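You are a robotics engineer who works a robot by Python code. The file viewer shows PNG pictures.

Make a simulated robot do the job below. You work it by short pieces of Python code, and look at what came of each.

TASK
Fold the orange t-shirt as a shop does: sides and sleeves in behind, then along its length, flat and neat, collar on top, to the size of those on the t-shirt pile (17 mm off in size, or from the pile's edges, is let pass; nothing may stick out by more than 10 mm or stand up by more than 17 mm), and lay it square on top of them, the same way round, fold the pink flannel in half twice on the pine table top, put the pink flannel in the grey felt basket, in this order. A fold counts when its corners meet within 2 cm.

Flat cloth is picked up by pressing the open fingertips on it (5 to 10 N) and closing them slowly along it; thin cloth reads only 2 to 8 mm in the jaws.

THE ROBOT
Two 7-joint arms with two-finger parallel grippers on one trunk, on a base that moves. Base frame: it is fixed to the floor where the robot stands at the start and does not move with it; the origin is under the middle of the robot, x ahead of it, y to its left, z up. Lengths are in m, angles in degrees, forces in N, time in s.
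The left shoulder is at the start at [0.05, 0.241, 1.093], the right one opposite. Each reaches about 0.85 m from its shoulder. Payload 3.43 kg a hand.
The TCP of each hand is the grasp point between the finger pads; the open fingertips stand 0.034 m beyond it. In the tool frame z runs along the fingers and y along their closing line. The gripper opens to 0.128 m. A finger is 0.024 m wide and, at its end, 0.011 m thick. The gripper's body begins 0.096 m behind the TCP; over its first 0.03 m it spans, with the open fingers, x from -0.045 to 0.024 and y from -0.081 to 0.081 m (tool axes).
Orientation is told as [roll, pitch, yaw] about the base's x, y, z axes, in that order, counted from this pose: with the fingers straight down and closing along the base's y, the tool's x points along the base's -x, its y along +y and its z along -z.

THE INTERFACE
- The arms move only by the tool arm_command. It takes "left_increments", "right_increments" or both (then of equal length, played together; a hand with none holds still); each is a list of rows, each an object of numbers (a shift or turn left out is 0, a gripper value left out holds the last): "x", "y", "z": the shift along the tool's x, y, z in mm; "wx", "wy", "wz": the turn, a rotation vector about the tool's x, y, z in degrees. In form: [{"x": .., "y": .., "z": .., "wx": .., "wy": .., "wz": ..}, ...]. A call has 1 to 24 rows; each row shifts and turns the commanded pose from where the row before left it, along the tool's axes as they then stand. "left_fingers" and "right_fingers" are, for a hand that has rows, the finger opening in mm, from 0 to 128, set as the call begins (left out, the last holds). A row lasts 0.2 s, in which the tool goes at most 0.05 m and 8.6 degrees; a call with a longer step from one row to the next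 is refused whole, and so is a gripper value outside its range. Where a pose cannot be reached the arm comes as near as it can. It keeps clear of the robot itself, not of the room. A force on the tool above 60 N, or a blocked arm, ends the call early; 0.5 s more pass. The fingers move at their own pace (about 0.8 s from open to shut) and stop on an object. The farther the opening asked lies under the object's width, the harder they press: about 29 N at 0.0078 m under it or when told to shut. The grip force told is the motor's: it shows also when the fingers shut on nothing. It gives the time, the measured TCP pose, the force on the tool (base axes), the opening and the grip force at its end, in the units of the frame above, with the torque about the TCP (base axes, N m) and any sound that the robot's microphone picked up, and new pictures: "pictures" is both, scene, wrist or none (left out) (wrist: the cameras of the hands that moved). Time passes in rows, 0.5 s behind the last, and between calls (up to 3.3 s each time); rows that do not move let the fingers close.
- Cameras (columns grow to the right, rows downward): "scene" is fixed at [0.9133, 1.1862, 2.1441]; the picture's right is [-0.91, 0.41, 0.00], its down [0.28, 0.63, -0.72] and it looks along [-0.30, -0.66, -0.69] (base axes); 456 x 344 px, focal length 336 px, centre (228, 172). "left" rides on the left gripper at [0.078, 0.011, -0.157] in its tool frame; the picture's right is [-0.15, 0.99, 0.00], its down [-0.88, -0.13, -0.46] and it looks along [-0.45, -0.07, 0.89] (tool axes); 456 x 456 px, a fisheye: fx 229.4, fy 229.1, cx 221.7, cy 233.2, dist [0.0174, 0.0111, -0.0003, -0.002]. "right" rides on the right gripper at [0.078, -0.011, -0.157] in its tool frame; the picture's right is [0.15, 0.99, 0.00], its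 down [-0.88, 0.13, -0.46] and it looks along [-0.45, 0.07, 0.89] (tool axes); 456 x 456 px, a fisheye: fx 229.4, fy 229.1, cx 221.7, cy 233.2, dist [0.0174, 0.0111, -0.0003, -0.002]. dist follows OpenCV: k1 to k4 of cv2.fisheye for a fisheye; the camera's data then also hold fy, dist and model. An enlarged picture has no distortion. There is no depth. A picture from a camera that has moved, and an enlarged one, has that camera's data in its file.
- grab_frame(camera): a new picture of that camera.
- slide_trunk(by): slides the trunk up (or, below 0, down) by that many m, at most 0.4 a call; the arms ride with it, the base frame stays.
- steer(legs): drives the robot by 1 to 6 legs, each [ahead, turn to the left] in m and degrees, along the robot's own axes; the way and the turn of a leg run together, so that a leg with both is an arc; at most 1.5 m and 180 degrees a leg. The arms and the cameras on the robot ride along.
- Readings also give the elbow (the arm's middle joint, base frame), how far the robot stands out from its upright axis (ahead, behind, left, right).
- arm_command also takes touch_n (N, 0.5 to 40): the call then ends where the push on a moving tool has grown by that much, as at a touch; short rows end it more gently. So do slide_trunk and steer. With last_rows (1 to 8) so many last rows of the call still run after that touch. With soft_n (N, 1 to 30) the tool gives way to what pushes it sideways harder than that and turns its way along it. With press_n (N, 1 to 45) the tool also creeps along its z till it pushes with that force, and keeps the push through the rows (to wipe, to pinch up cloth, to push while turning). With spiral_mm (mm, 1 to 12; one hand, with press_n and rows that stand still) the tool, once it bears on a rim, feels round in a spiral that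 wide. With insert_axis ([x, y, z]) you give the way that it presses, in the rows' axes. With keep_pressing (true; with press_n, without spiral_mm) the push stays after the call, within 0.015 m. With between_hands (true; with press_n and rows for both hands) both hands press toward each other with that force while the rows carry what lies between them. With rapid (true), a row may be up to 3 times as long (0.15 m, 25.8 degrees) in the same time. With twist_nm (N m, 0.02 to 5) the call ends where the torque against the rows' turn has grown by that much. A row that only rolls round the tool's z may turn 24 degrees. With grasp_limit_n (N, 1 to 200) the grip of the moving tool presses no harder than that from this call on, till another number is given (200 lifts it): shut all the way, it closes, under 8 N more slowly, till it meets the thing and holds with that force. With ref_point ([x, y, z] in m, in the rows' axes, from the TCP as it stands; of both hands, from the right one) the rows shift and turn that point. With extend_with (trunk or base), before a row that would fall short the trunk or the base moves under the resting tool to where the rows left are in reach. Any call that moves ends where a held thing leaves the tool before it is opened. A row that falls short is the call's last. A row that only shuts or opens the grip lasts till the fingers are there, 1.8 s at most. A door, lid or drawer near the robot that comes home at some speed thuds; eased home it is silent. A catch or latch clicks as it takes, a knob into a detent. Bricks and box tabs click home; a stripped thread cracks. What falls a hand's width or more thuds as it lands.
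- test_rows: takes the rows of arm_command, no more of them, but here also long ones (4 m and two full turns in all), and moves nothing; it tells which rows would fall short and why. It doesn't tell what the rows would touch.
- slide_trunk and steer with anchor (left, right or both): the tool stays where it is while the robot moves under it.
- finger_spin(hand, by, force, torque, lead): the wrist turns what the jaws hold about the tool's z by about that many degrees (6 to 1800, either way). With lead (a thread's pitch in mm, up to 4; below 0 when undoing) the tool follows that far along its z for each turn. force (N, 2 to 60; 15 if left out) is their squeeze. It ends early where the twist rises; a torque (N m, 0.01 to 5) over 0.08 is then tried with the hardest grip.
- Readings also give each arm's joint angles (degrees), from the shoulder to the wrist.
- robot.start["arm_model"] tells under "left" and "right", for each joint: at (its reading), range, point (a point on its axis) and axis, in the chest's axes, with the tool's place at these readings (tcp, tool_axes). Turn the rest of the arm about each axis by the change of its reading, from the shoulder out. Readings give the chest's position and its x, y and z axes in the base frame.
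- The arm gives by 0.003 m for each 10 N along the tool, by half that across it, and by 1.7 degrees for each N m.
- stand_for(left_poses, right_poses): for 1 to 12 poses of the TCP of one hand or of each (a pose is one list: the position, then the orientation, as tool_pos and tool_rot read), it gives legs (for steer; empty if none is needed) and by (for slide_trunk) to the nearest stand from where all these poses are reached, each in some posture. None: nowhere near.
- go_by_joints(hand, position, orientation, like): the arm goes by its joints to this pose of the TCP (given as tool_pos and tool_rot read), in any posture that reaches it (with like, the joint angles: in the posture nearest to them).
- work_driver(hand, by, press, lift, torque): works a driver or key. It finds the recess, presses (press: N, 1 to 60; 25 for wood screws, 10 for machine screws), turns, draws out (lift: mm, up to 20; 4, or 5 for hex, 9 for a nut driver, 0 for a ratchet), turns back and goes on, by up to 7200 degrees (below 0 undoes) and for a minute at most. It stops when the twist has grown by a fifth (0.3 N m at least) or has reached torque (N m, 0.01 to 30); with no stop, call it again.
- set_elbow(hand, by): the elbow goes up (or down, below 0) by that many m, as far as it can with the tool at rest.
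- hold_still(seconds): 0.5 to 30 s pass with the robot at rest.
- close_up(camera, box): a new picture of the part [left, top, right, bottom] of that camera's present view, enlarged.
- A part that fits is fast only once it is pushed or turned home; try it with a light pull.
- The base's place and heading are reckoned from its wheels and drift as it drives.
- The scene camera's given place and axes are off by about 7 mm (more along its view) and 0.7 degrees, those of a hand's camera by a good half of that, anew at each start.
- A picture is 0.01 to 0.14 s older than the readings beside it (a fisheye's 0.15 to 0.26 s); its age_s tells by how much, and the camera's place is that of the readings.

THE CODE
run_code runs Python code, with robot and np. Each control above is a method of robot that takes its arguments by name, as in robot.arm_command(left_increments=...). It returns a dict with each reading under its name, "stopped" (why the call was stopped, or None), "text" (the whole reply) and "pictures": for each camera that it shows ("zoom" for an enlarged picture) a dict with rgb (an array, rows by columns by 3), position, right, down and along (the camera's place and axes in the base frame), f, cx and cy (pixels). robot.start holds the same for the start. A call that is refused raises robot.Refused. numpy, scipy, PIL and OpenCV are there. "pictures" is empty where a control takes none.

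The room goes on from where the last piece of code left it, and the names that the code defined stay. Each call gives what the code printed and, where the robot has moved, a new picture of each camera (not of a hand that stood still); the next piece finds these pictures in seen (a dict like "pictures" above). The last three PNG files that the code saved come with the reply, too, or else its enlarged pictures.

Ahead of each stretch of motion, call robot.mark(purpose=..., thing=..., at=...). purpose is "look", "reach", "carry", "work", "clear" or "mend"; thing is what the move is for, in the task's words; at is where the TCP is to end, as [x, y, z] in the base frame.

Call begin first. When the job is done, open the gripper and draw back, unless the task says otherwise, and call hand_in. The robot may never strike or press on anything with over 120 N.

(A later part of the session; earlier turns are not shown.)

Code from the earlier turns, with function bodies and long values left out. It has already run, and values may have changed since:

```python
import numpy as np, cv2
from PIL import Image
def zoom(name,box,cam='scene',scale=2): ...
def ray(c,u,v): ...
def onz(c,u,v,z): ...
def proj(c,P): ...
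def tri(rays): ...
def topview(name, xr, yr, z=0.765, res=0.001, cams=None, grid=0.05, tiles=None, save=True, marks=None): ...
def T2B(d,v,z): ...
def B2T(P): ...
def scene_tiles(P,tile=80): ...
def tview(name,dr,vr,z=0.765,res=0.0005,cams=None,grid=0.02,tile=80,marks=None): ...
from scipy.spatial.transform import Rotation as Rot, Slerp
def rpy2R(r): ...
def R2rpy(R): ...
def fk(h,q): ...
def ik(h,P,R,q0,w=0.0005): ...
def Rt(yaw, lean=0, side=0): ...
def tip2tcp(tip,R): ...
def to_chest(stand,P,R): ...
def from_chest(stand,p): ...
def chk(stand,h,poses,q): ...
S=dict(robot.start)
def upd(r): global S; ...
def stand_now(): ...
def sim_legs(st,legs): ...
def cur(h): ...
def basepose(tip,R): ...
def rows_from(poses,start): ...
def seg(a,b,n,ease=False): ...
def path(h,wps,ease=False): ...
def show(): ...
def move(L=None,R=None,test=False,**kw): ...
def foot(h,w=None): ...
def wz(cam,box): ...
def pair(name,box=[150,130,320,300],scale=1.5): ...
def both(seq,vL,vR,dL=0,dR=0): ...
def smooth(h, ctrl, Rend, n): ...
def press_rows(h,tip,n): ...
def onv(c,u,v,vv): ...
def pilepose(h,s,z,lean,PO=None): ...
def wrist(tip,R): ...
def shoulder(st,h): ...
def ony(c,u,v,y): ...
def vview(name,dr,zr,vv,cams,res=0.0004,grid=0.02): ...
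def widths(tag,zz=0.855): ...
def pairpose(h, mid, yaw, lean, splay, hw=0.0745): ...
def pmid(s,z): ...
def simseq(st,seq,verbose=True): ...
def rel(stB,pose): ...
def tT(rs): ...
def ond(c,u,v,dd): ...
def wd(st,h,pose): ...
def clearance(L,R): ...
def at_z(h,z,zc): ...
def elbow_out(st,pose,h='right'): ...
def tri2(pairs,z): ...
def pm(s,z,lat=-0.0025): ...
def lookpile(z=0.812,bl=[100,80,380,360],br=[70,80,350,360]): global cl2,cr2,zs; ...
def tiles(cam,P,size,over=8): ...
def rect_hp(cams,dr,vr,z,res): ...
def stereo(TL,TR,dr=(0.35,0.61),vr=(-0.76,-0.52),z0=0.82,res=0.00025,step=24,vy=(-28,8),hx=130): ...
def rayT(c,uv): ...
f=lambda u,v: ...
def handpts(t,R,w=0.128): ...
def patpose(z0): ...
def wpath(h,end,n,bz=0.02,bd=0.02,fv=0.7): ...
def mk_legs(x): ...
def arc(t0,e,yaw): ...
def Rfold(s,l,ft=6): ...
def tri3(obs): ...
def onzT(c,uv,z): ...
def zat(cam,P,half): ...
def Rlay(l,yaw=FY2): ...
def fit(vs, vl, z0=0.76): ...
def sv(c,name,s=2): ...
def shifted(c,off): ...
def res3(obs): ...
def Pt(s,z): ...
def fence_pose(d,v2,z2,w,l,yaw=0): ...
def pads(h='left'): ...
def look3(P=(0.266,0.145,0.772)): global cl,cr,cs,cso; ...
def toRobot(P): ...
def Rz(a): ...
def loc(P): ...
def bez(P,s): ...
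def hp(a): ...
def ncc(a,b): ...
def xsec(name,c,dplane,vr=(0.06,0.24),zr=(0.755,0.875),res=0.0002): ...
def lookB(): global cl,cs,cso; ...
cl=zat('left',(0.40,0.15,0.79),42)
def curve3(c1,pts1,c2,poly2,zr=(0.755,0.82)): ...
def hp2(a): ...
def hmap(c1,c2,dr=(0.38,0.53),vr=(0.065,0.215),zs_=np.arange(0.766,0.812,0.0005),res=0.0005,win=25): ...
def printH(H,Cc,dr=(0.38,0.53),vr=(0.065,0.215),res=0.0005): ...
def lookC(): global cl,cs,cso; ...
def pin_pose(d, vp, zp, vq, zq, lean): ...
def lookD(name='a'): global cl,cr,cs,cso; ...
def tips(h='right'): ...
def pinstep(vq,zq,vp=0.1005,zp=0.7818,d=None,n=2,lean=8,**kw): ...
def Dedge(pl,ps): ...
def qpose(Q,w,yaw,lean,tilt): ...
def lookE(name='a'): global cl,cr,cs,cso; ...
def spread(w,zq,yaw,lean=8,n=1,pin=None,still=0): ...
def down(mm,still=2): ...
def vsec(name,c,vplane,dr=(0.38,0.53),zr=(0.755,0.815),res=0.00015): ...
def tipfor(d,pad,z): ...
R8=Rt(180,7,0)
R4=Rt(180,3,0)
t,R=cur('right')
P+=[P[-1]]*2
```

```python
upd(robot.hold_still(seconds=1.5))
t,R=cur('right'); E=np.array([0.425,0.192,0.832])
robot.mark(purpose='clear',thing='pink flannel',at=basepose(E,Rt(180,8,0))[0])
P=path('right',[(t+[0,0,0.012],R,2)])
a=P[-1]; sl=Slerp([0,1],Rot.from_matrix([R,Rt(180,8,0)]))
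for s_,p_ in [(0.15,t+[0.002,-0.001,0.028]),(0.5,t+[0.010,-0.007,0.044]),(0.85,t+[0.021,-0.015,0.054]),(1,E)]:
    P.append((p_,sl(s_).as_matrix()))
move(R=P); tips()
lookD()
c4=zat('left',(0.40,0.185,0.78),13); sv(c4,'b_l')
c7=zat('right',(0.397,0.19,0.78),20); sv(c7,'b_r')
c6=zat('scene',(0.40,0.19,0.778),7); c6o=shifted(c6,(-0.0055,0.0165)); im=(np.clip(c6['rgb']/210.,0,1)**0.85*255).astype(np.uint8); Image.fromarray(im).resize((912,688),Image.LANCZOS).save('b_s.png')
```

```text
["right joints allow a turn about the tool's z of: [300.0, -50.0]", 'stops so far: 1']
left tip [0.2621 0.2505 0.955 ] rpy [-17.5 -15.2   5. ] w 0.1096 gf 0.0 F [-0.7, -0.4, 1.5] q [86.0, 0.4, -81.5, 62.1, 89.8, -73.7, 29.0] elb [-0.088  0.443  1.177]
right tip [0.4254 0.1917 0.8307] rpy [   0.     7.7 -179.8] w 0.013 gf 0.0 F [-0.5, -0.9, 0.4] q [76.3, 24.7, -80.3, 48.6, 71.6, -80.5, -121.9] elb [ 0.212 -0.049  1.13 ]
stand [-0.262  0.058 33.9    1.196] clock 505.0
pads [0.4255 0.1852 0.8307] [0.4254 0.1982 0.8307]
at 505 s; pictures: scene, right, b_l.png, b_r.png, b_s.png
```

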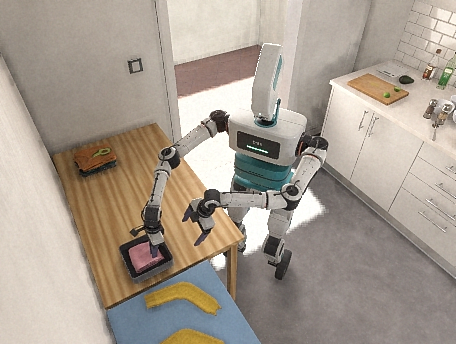

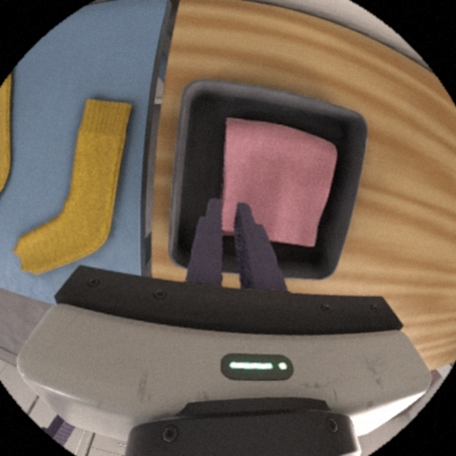

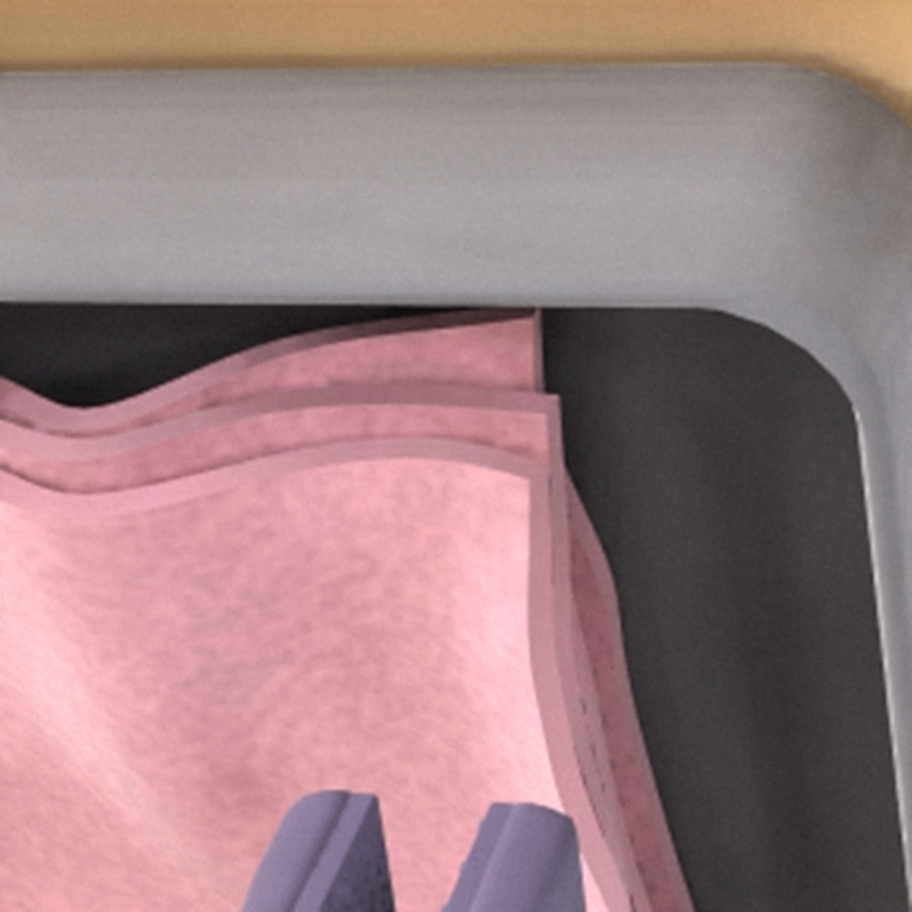

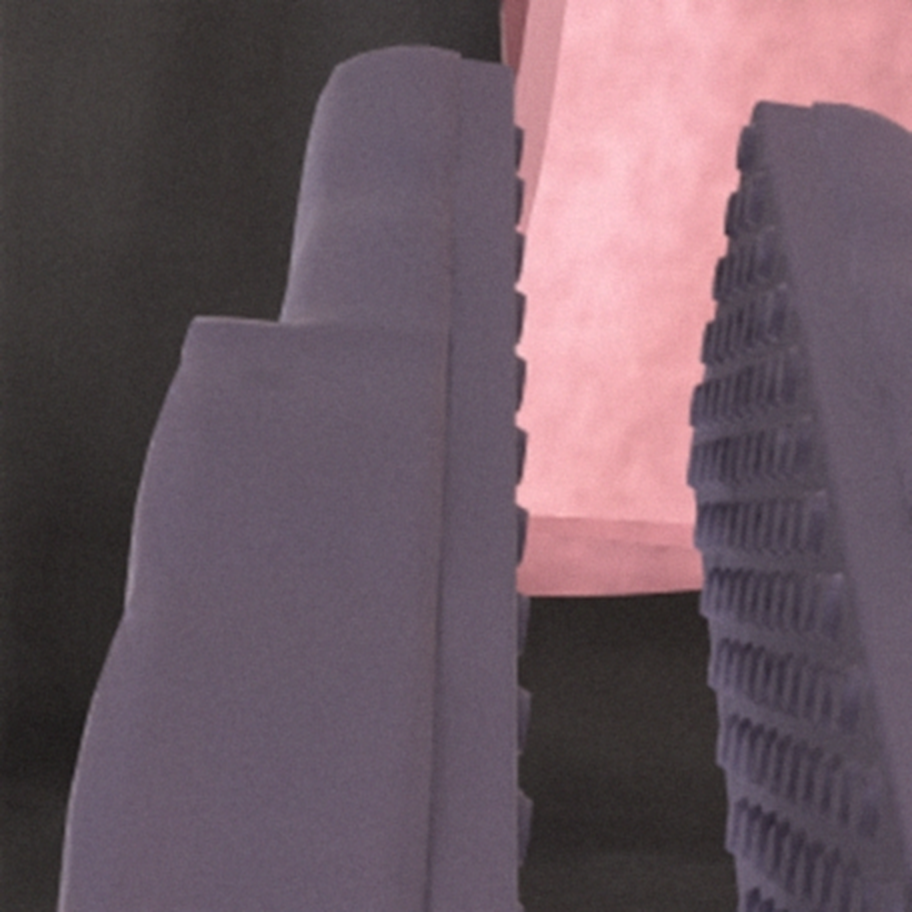

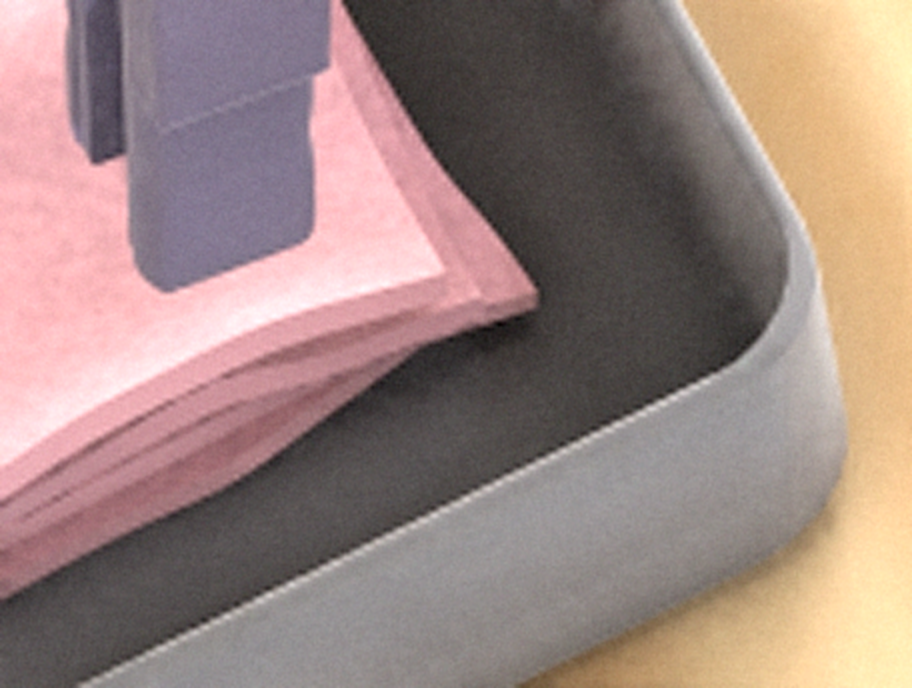

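```python
Aa=res3([(c4,(529,477)),(c6o,(445,269))]); Bb=res3([(c4,(546,413)),(c6o,(481,293))]); Cc_=res3([(c4,(535,320)),(c6o,(537,293))])
print(Aa,Bb,Cc_)
# cross-check with the right camera: where the near edges of the three layers pass
for nm,uvl,uvr in [('A',(529,477),(524,516)),('C',(535,320),(524,597))]:
    best=[]
    for z in np.arange(0.765,0.795,0.0005):
        p=onzT(c4,uvl,z); q=onzT(c7,uvr,z); best.append((abs(p[0]-q[0]),z,p))
    b=min(best,key=lambda x:x[0]); print(nm,np.round(b[2],4))
for uv in [(567,470),(590,525),(610,580)]: print('D',np.round(onzT(c4,uv,0.7655),4))
for uv in [(410,352),(330,410),(250,468)]: print('Ds',np.round(onzT(c6o,uv,0.7645),4))
```

```text
(array([0.3941, 0.1964, 0.7887]), array([0.0002, 0.0002])) (array([0.3902, 0.1973, 0.7806]), array([0.0003, 0.0003])) (array([0.3821, 0.1952, 0.7718]), array([0.0008, 0.0008]))
A [0.3956 0.1956 0.787 ]
C [0.3836 0.194  0.7705]
D [0.4116 0.1937 0.7655]
D [0.4208 0.1958 0.7655]
D [0.4303 0.1975 0.7655]
Ds [0.4007 0.1909 0.7645]
Ds [0.4144 0.1938 0.7645]
Ds [0.428  0.1967 0.7645]
at 505 s; pictures: none, as the robot has not moved
```

```python
robot.mark(purpose='mend',thing='pink flannel',at=basepose(tipfor(0.402,0.204,0.775),R4)[0])
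P=smooth('right',[tipfor(0.408,0.198,0.828),tipfor(0.402,0.2015,0.815),tipfor(0.402,0.2025,0.794)],R4,5)
P+=seg(P[-1],(tipfor(0.4015,0.2040,0.783),R4),2)+seg((tipfor(0.4015,0.2040,0.783),R4),(tipfor(0.402,0.2035,0.7728),R4),3); P+=[P[-1]]*2
move(R=P); tips()
lookD()
```

```text
["right joints allow a turn about the tool's z of: [300.0, -40.0]", 'stops so far: 1']
left tip [0.262  0.2504 0.9551] rpy [-17.5 -15.3   5. ] w 0.1096 gf 0.0 F [-1.2, -0.4, 1.2] q [86.0, 0.4, -81.5, 62.1, 89.7, -73.7, 29.0] elb [-0.088  0.443  1.177]
right tip [0.402  0.2102 0.7742] rpy [   0.     3.2 -179.8] w 0.013 gf 0.3 F [-1.3, -0.9, 5.5] q [71.8, 16.8, -79.0, 35.9, 72.6, -77.3, -126.8] elb [ 0.195 -0.012  1.105]
stand [-0.262  0.058 33.9    1.196] clock 507.5
pads [0.402  0.2037 0.7742] [0.4019 0.2167 0.7742]
at 508 s; pictures: scene, right, a_l.png, a_s.png, a_r.png
```

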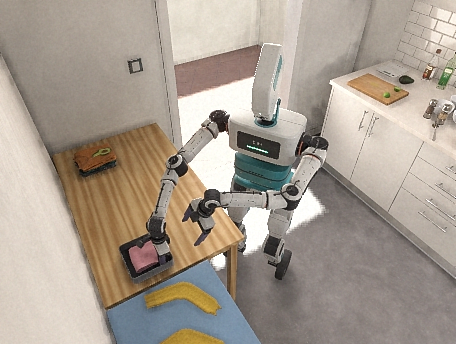

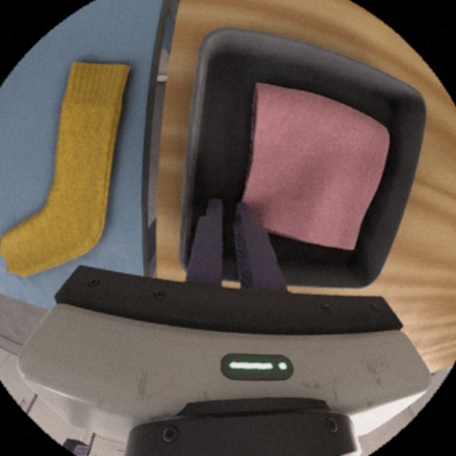

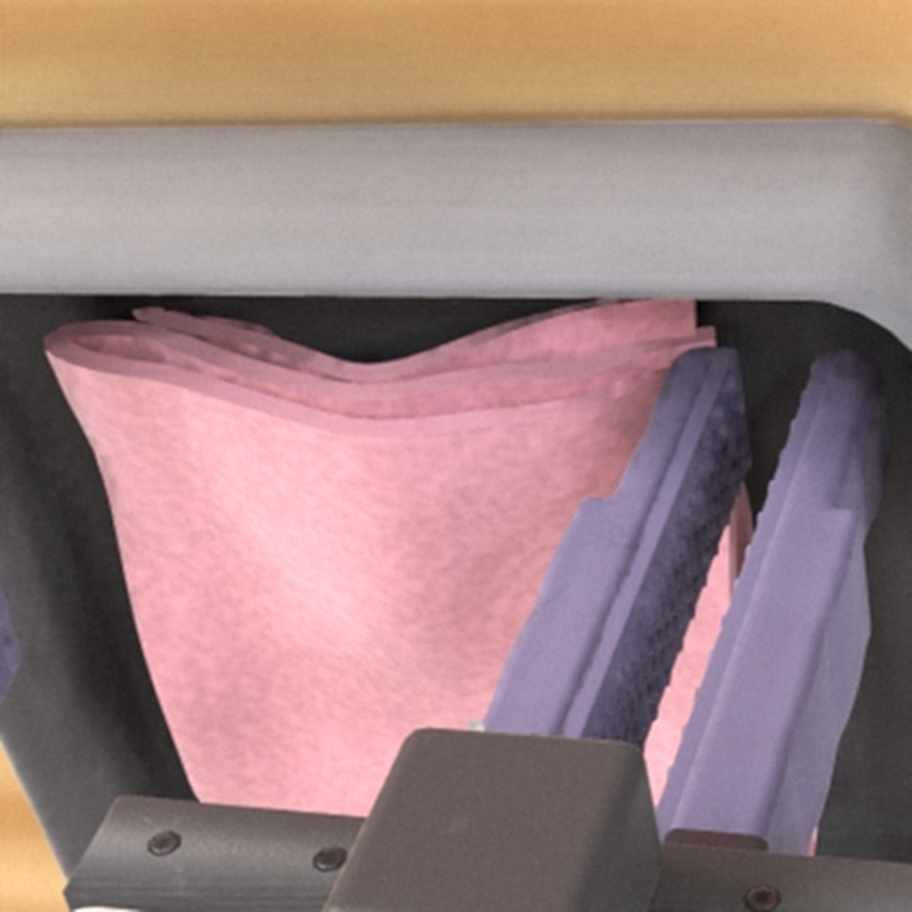

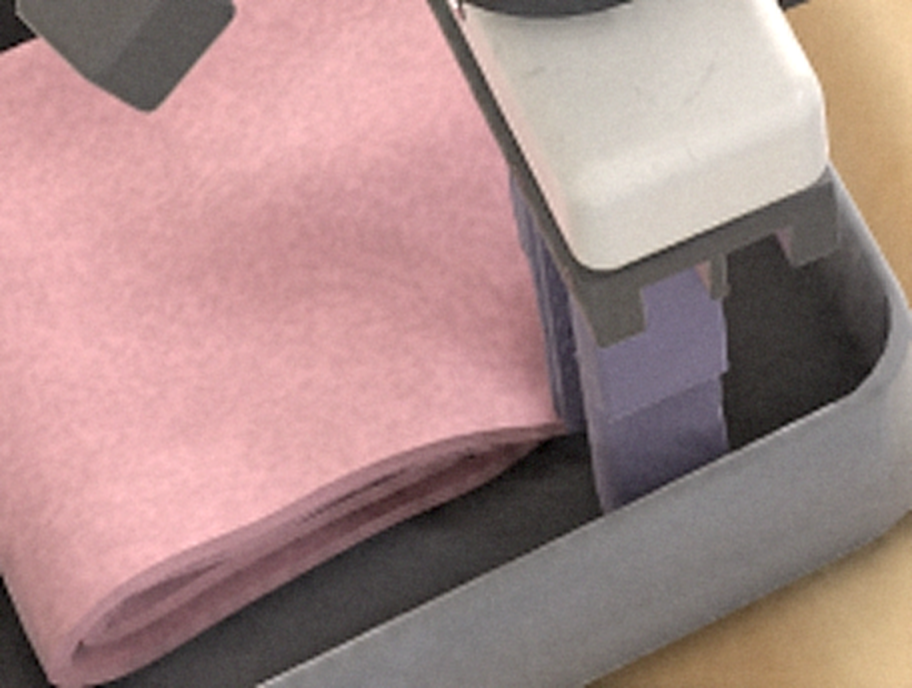

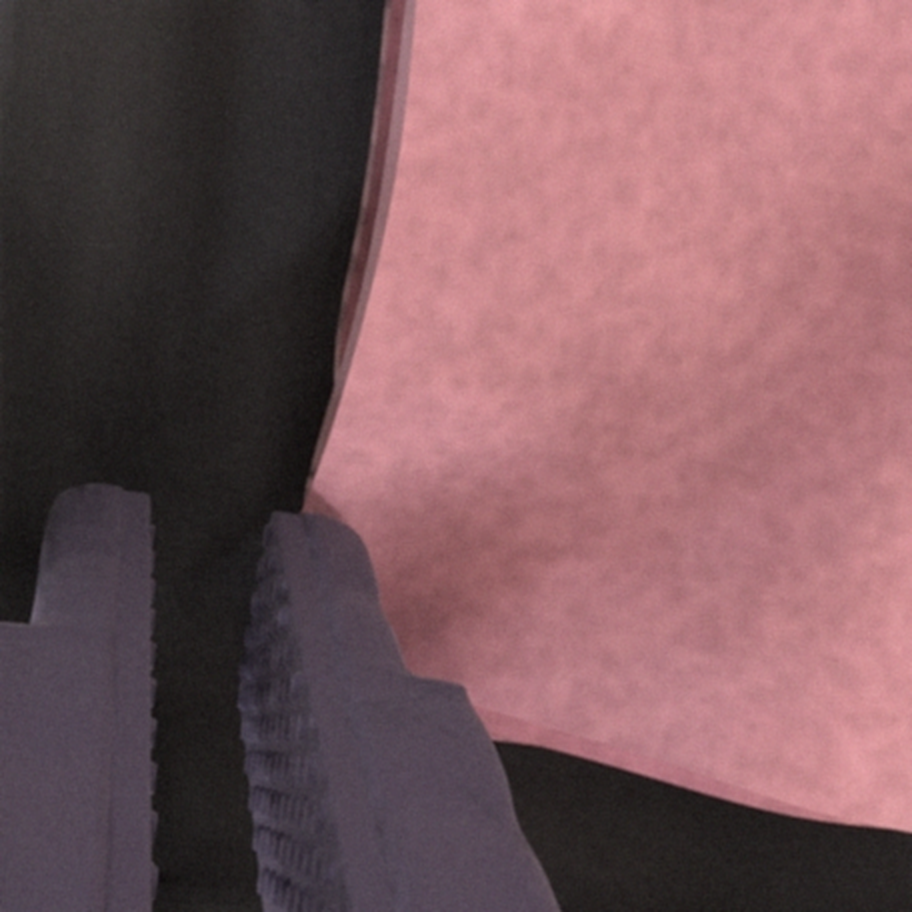

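```python
upd(robot.hold_still(seconds=20)); print(S['right_contact_force'])
t,R=cur('right'); E=np.array([0.420,0.180,0.838]); R8=Rt(180,8,0)
robot.mark(purpose='clear',thing='pink flannel',at=basepose(E,R8)[0])
P=path('right',[(t+[0,0,0.010],R,2)])
sl=Slerp([0,1],Rot.from_matrix([R,R8]))
for s_,p_ in [(0.1,t+[0.001,-0.001,0.026]),(0.4,t+[0.006,-0.009,0.044])]:
    P.append((p_,sl(s_).as_matrix()))
move(R=P)
P=smooth('right',[np.array([0.415,0.190,0.834]),E],R8,3)
move(R=P,right_fingers=60); tips()
c4=zat('left',(0.40,0.185,0.78),13); sv(c4,'b_l')
c7=zat('right',(0.397,0.19,0.78),16); sv(c7,'b_r')
c6=zat('scene',(0.40,0.19,0.778),7); c6o=shifted(c6,(-0.0055,0.0165)); im=(np.clip(c6['rgb']/210.,0,1)**0.85*255).astype(np.uint8); Image.fromarray(im).resize((912,688),Image.LANCZOS).save('b_s.png')
```

```text
[-0.9, -0.7, 5.4]
["right joints allow a turn about the tool's z of: [300.0, -50.0]", 'stops so far: 1']
left tip [0.2622 0.2504 0.955 ] rpy [-17.5 -15.2   5. ] w 0.1096 gf 0.1 F [-0.7, 0.0, 1.2] q [86.0, 0.4, -81.5, 62.1, 89.8, -73.7, 28.9] elb [-0.088  0.443  1.177]
right tip [0.4076 0.2004 0.8166] rpy [-1.000e-01  4.900e+00  1.797e+02] w 0.013 gf 0.0 F [0.0, 0.1, 1.0] q [74.4, 22.7, -78.2, 46.9, 71.5, -81.6, -121.8] elb [ 0.207 -0.041  1.121]
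stand [-0.262  0.058 33.9    1.196] clock 528.8
["right joints allow a turn about the tool's z of: [300.0, -50.0]", 'stops so far: 1']
left tip [0.2621 0.2505 0.9549] rpy [-17.5 -15.2   5. ] w 0.1096 gf 0.0 F [-1.2, -0.6, 0.6] q [86.0, 0.4, -81.5, 62.1, 89.7, -73.7, 28.9] elb [-0.088  0.443  1.177]
right tip [0.42   0.18   0.8383] rpy [   0.     8.  -179.8] w 0.0605 gf 0.0 F [0.0, -1.0, 1.3] q [76.2, 28.5, -80.1, 55.1, 71.3, -81.8, -119.4] elb [ 0.216 -0.069  1.132]
stand [-0.262  0.058 33.9    1.196] clock 530.0
pads [0.4201 0.1497 0.8383] [0.4199 0.2102 0.8383]
at 530 s; pictures: scene, right, b_l.png, b_r.png, b_s.png
```

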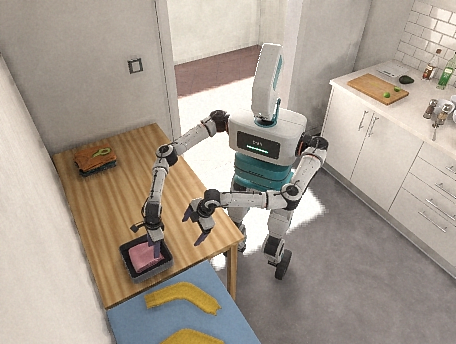

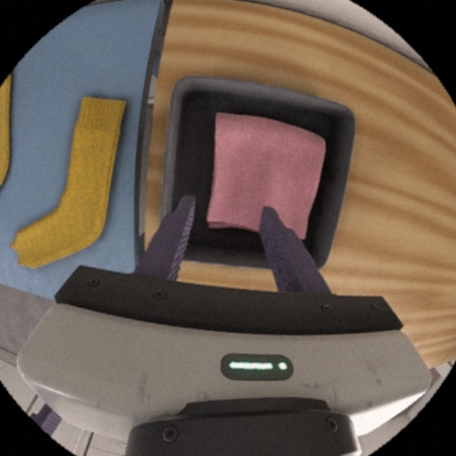

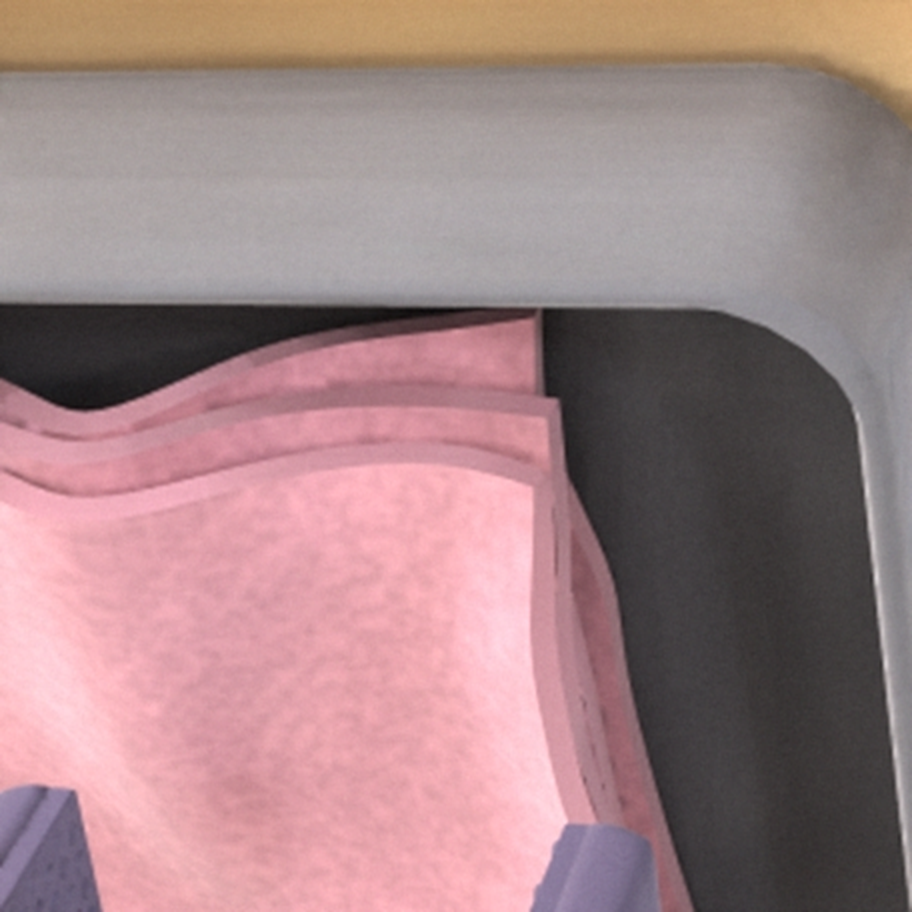

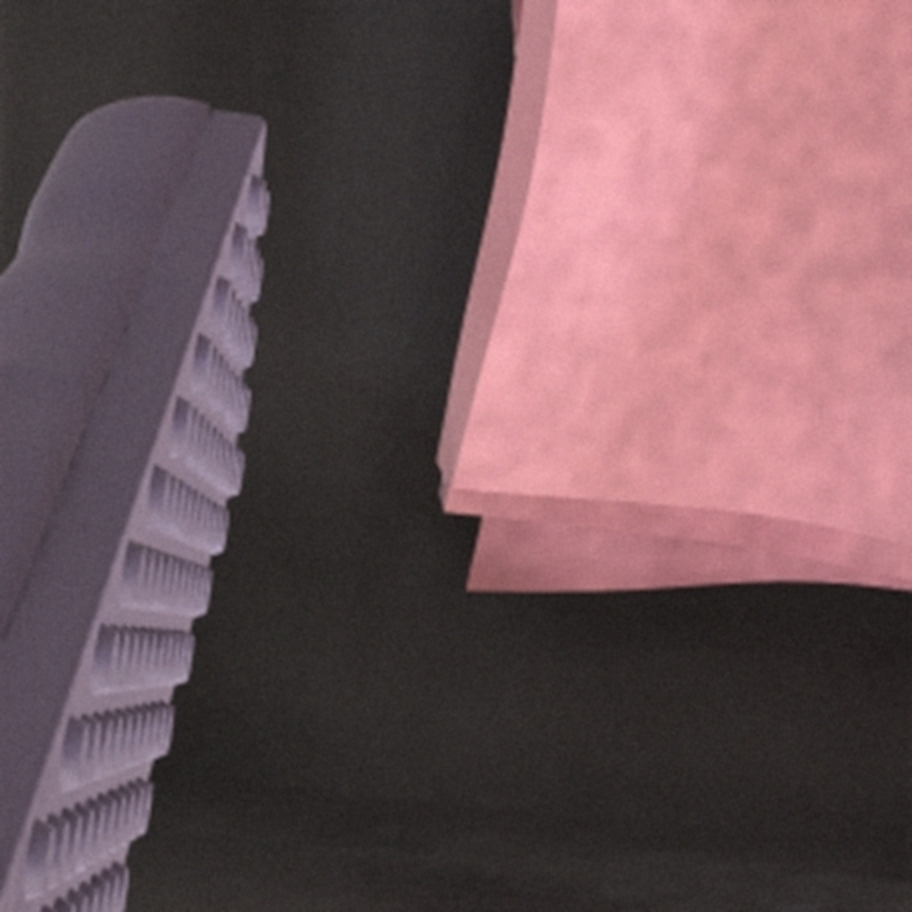

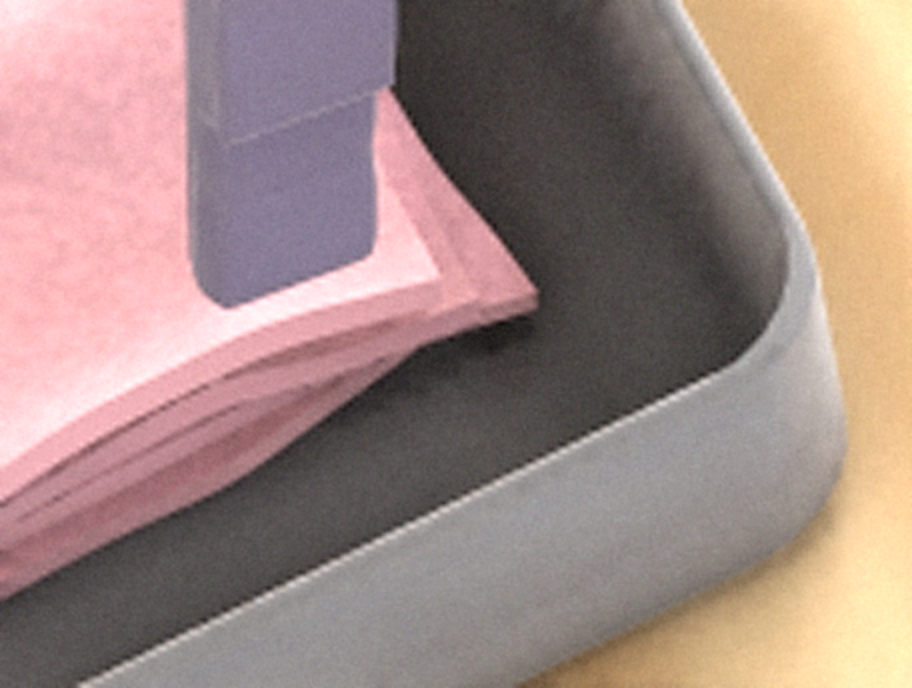

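```python
A_=res3([(c4,(533,487)),(c7,(455,488))]); B_=res3([(c4,(547,416)),(c7,(446,512))]); C_=res3([(c4,(535,320)),(c7,(468,590))])
print(A_,B_,C_)
Ab=res3([(c4,(550,473)),(c7,(438,464))]); print('A underside',Ab)
print('scene',res3([(c4,(533,487)),(c6o,(438,276))]),res3([(c4,(547,416)),(c6o,(479,295))]))
D_=np.array([0.393,0.1895,0.769])
pts=dict(A=A_[0],B=B_[0],C=C_[0],D=D_)
import itertools
for a,b in itertools.combinations(pts,2): print(a,b,'plan %.1f  3D %.1f'%(1000*np.linalg.norm((pts[a]-pts[b])[:2]),1000*np.linalg.norm(pts[a]-pts[b])))
c1=zat('left',(0.44,0.145,0.785),44); c2=zat('right',(0.45,0.145,0.785),80)
H,Cc=hmap(c1,c2); printH(H,Cc)
xsec('b_x',zat('left',(0.40,0.14,0.78),36),0.393,vr=(0.06,0.22),zr=(0.755,0.815),res=0.00016)
```

```text
(array([0.3966, 0.1964, 0.7875]), array([0.0003, 0.0003])) (array([0.392 , 0.1968, 0.779 ]), array([0.0003, 0.0003])) (array([0.3832, 0.1943, 0.7708]), array([0.0002, 0.0002]))
A underside (array([0.3973, 0.1978, 0.7839]), array([0.0004, 0.0004]))
scene (array([0.3954, 0.1968, 0.7887]), array([0.0003, 0.0003])) (array([0.3905, 0.1973, 0.7805]), array([0.0003, 0.0003]))
A B plan 4.6  3D 9.7
A C plan 13.6  3D 21.5
A D plan 7.8  3D 20.1
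B C plan 9.1  3D 12.3
B D plan 7.4  3D 12.4
C D plan 10.9  3D 11.1
      205 195 185 175 165 155 145 135 125 115 105  95  85  75
0.520 781 782   .   . 779 779 780 780 780 781 781   .   .   .
0.510 766   .   . 771 779 808 770 782 809 782   . 787   .   .
0.500 812 812   . 787 786 786 786 786 786 787   .   . 791 785
0.490 766 766   . 785 784 785 784 784 784   .   .   . 791 787
0.480 766   .   . 783 783 784 785 784 783   .   .   . 790 790
0.470 766   .   . 782 783 784 786 786 784   .   . 788 790 788
0.460 766   . 783 782 783 784 787 789 785 812 811 784 787 784
0.450 766 788 783 782 783 784 786 791 787 783 782 782 785 783
0.440 766 798 773 782 783 785 790 792 800 784 782 782 783 779
0.430 766 798 788 783 784 786 791 793 791 785 783 783 783 775
0.420 769 800 785 783 784 789 793   . 767 768 784 783 783 777
0.410 792 801 784 784 785 789   .   .   .   . 778 784 784 779
0.400 795 777 784 784 789 790   .   .   . 804   . 780 782 781
0.390 800 776 783 790 770 771 781 785   .   . 809   . 785 785
at 530 s; pictures: b_x.png
```

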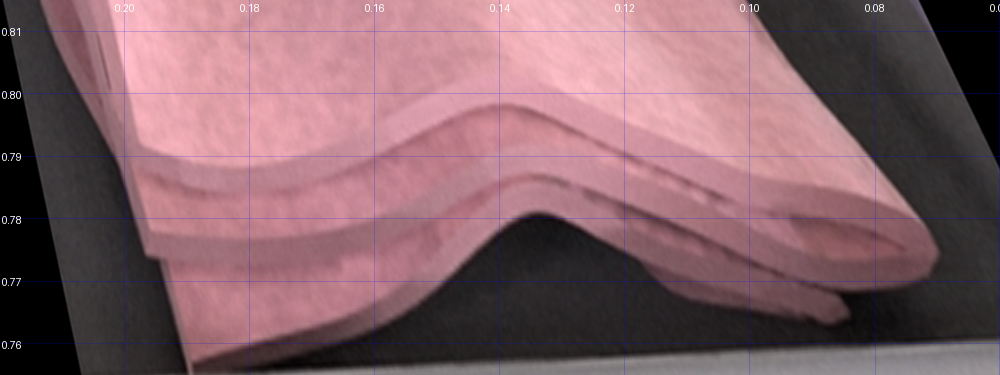

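```python
robot.mark(purpose='mend',thing='pink flannel',at=basepose(tipfor(0.401,0.198,0.775),R4)[0])
P=smooth('right',[np.array([0.412,0.186,0.836]),tipfor(0.401,0.2015,0.826),tipfor(0.401,0.2025,0.812)],R4,6)
P+=seg(P[-1],(tipfor(0.401,0.2025,0.794),R4),2)
P+=seg(P[-1],(tipfor(0.4005,0.2042,0.783),R4),2)
P+=seg(P[-1],(tipfor(0.401,0.2038,0.7736),R4),3)
P+=seg(P[-1],(tipfor(0.401,0.1985,0.7738),R4),3); P+=[P[-1]]*2
move(R=P,right_fingers=13,grasp_limit_n=200); tips()
lookD()
c4=zat('left',(0.40,0.185,0.78),13); sv(c4,'a_l')
```

```text
["right joints allow a turn about the tool's z of: [300.0, -40.0]", 'stops so far: 1']
left tip [0.262  0.2505 0.955 ] rpy [-17.5 -15.2   5. ] w 0.1096 gf 0.1 F [-0.8, -0.4, 0.4] q [86.0, 0.4, -81.5, 62.1, 89.7, -73.7, 28.9] elb [-0.088  0.443  1.177]
right tip [0.4014 0.2062 0.7744] rpy [  -0.2    3.3 -179.9] w 0.0128 gf 0.2 F [-0.9, 2.0, 3.9] q [71.4, 18.4, -78.7, 38.6, 72.2, -77.4, -125.8] elb [ 0.197 -0.02   1.104]
stand [-0.262  0.058 33.9    1.196] clock 533.7
pads [0.4014 0.1998 0.7743] [0.4014 0.2126 0.7744]
at 534 s; pictures: scene, right, a_s.png, a_r.png, a_l.png
```

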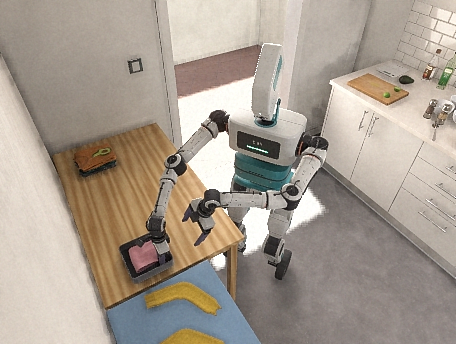

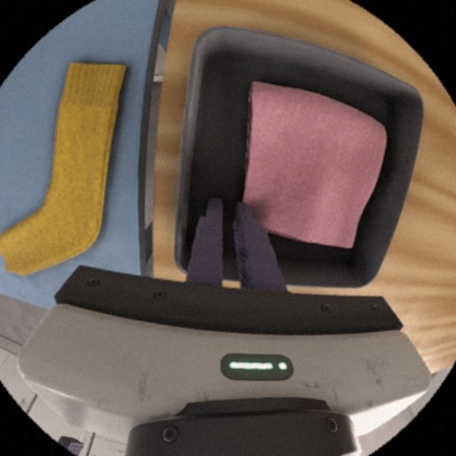

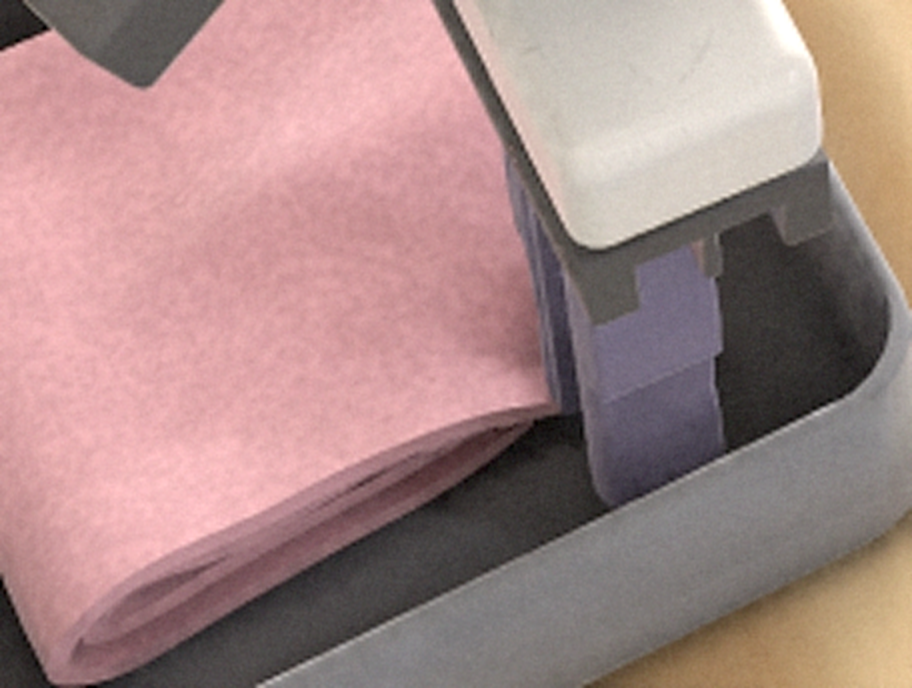

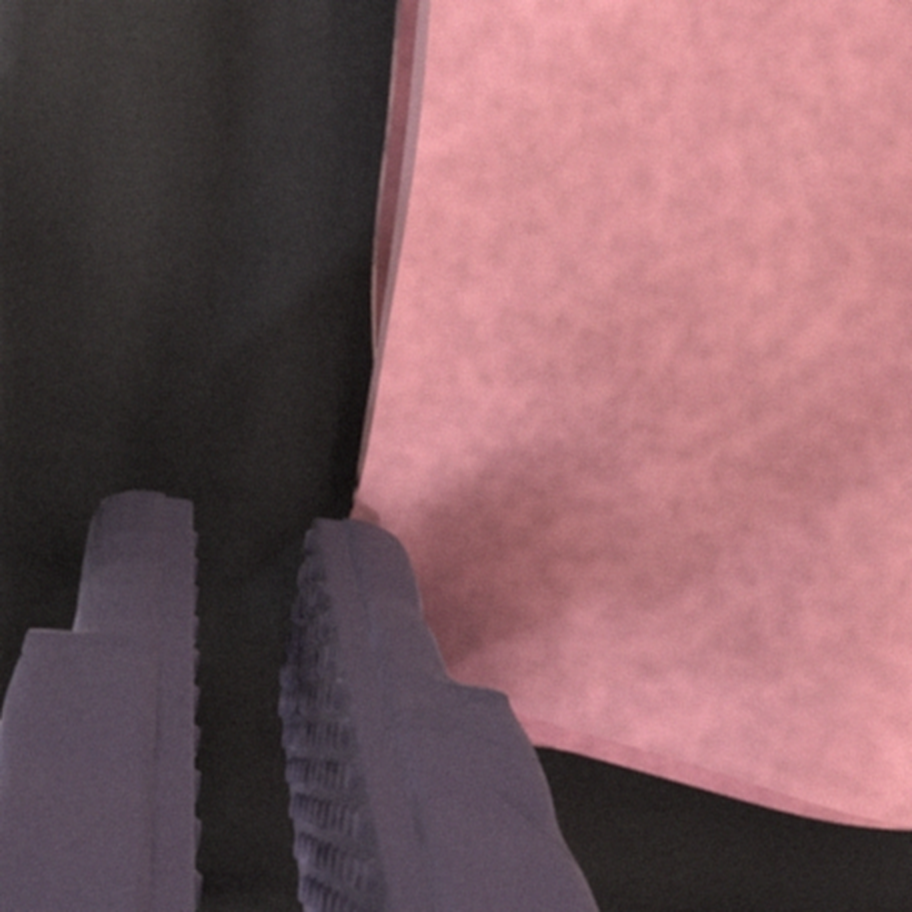

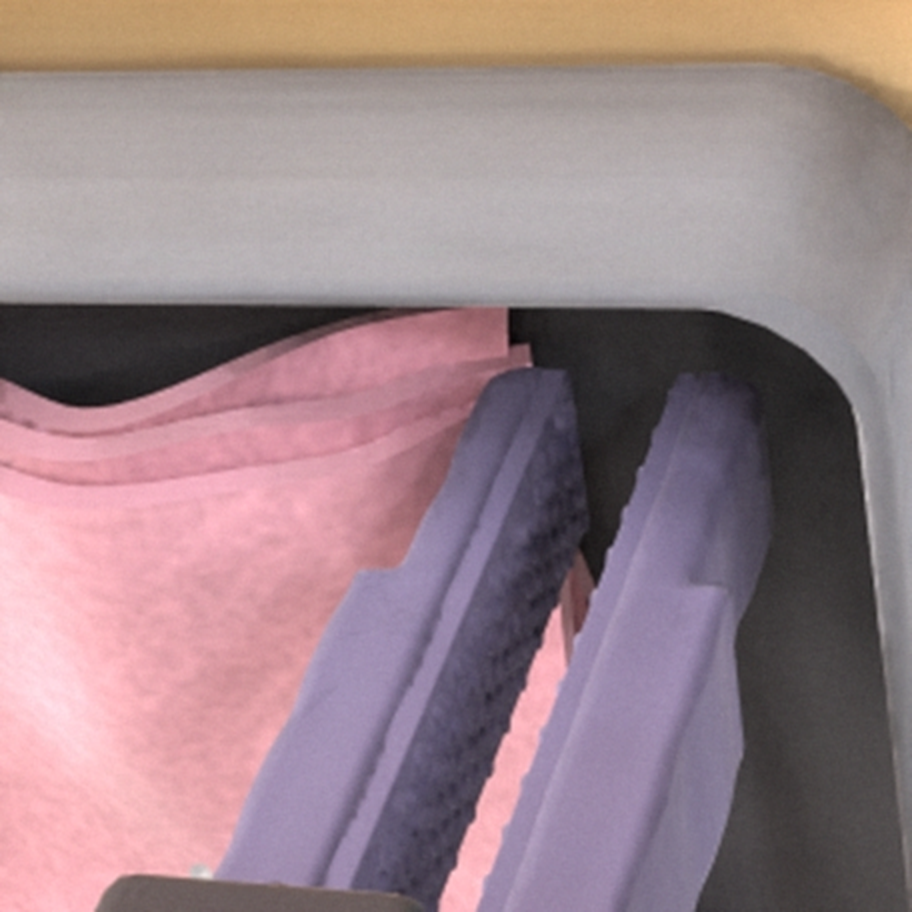

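```python
t,R=cur('right'); E=np.array([0.420,0.180,0.838])
robot.mark(purpose='clear',thing='pink flannel',at=basepose(E,R8)[0])
P=path('right',[(t+[0,0,0.012],R,3)])
sl=Slerp([0,1],Rot.from_matrix([R,R8]))
for s_,p_ in [(0.1,t+[0.001,0,0.027]),(0.4,t+[0.006,-0.007,0.044])]:
    P.append((p_,sl(s_).as_matrix()))
move(R=P)
P=smooth('right',[np.array([0.415,0.190,0.834]),E],R8,3)
move(R=P,right_fingers=60); tips()
c4=zat('left',(0.40,0.185,0.78),13); sv(c4,'b_l')
c7=zat('right',(0.397,0.19,0.78),16); sv(c7,'b_r')
c6=zat('scene',(0.40,0.19,0.778),7); c6o=shifted(c6,(-0.0055,0.0165)); im=(np.clip(c6['rgb']/210.,0,1)**0.85*255).astype(np.uint8); Image.fromarray(im).resize((912,688),Image.LANCZOS).save('b_s.png')
```

```text
["right joints allow a turn about the tool's z of: [300.0, -50.0]", 'stops so far: 1']
left tip [0.2621 0.2505 0.9549] rpy [-17.5 -15.2   5. ] w 0.1096 gf 0.0 F [-0.9, -0.6, 0.2] q [86.0, 0.4, -81.5, 62.1, 89.7, -73.7, 28.9] elb [-0.088  0.443  1.177]
right tip [0.4072 0.198  0.8175] rpy [   0.     4.8 -179.9] w 0.013 gf 0.0 F [-0.7, -0.6, 1.1] q [74.2, 23.3, -77.9, 47.7, 71.3, -81.9, -122.0] elb [ 0.208 -0.044  1.12 ]
stand [-0.262  0.058 33.9    1.196] clock 535.2
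["right joints allow a turn about the tool's z of: [300.0, -50.0]", 'stops so far: 1']
left tip [0.2622 0.2505 0.955 ] rpy [-17.5 -15.2   5. ] w 0.1096 gf 0.1 F [-0.8, -0.9, 0.8] q [86.0, 0.4, -81.5, 62.1, 89.7, -73.7, 28.9] elb [-0.088  0.443  1.177]
right tip [0.4206 0.1798 0.8381] rpy [   0.2    8.4 -179.9] w 0.0596 gf 0.0 F [0.2, -0.2, 0.1] q [76.3, 28.4, -80.4, 55.4, 70.9, -81.7, -118.9] elb [ 0.216 -0.069  1.132]
stand [-0.262  0.058 33.9    1.196] clock 536.4
pads [0.4206 0.15   0.8382] [0.4206 0.2096 0.838 ]
at 536 s; pictures: scene, right, b_l.png, b_r.png, b_s.png
```

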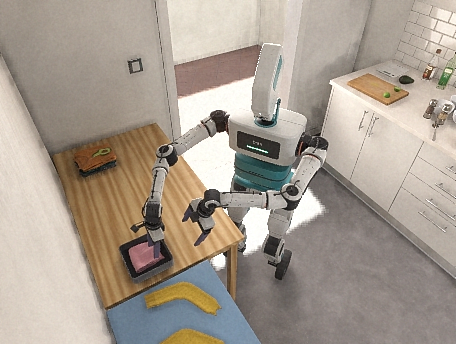

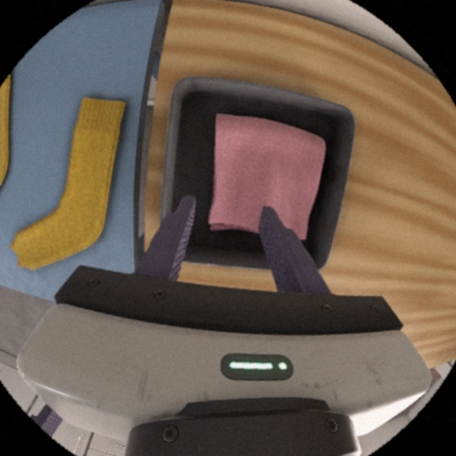

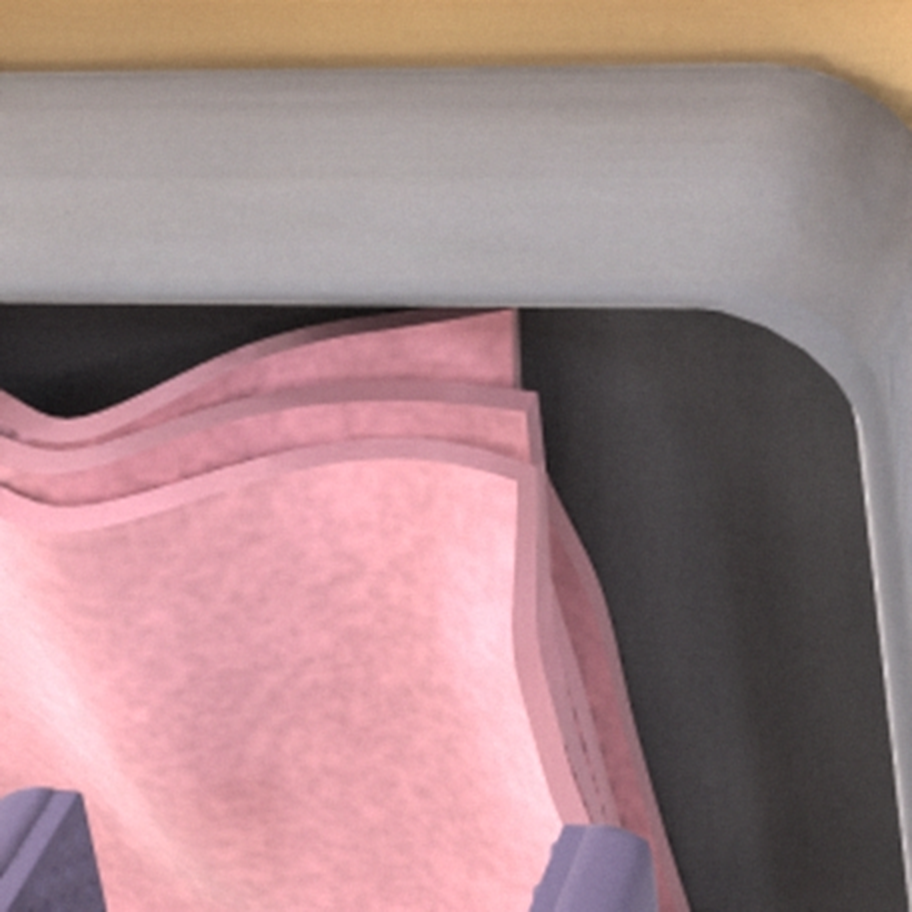

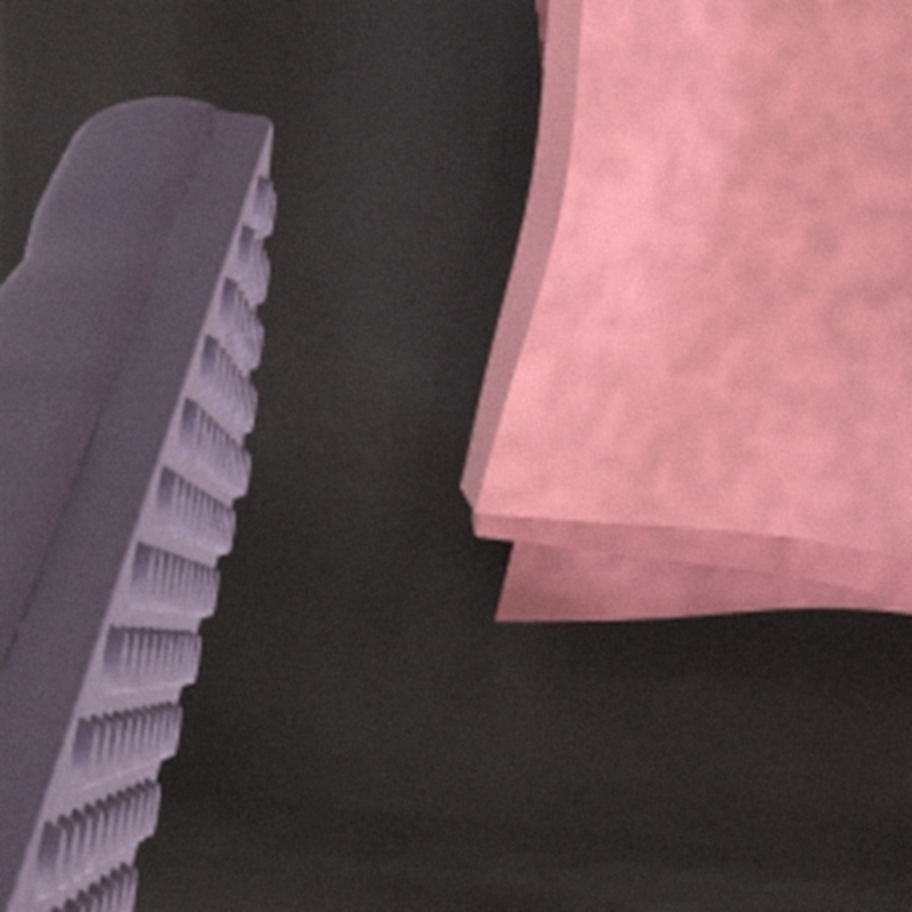

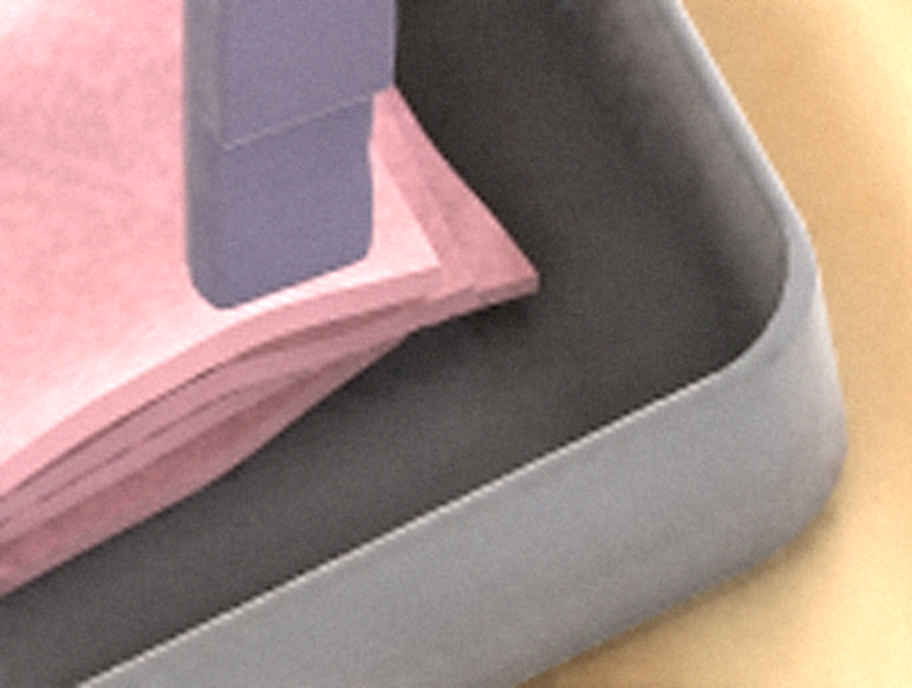

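```python
A_=res3([(c4,(517,481)),(c7,(478,513))]); B_=res3([(c4,(526,412)),(c7,(476,537))]); C_=res3([(c4,(513,312)),(c7,(496,620))])
print(A_,B_,C_)
for uv in [(548,472),(575,525),(600,585)]: print('D',np.round(onzT(c4,uv,0.7655),4))
for uv in [(418,332),(330,395),(240,465)]: print('Ds',np.round(onzT(c6o,uv,0.7645),4))
D_=np.array([0.393,0.1865,0.769])
pts=dict(A=A_[0],B=B_[0],C=C_[0],D=D_)
for a,b in itertools.combinations(pts,2): print(a,b,'plan %.1f  3D %.1f'%(1000*np.linalg.norm((pts[a]-pts[b])[:2]),1000*np.linalg.norm(pts[a]-pts[b])))
```

```text
(array([0.3959, 0.1943, 0.7874]), array([0.0002, 0.0002])) (array([0.3915, 0.1941, 0.7791]), array([0.0002, 0.0002])) (array([0.3822, 0.1915, 0.7708]), array([0.0002, 0.0002]))
D [0.412  0.191  0.7655]
D [0.4209 0.1936 0.7655]
D [0.4313 0.196  0.7655]
Ds [0.3984 0.1884 0.7645]
Ds [0.4134 0.1915 0.7645]
Ds [0.429  0.1955 0.7645]
A B plan 4.4  3D 9.4
A C plan 14.0  3D 21.7
A D plan 8.3  3D 20.2
B C plan 9.7  3D 12.7
B D plan 7.7  3D 12.7
C D plan 11.9  3D 12.0
at 536 s; pictures: none, as the robot has not moved
```

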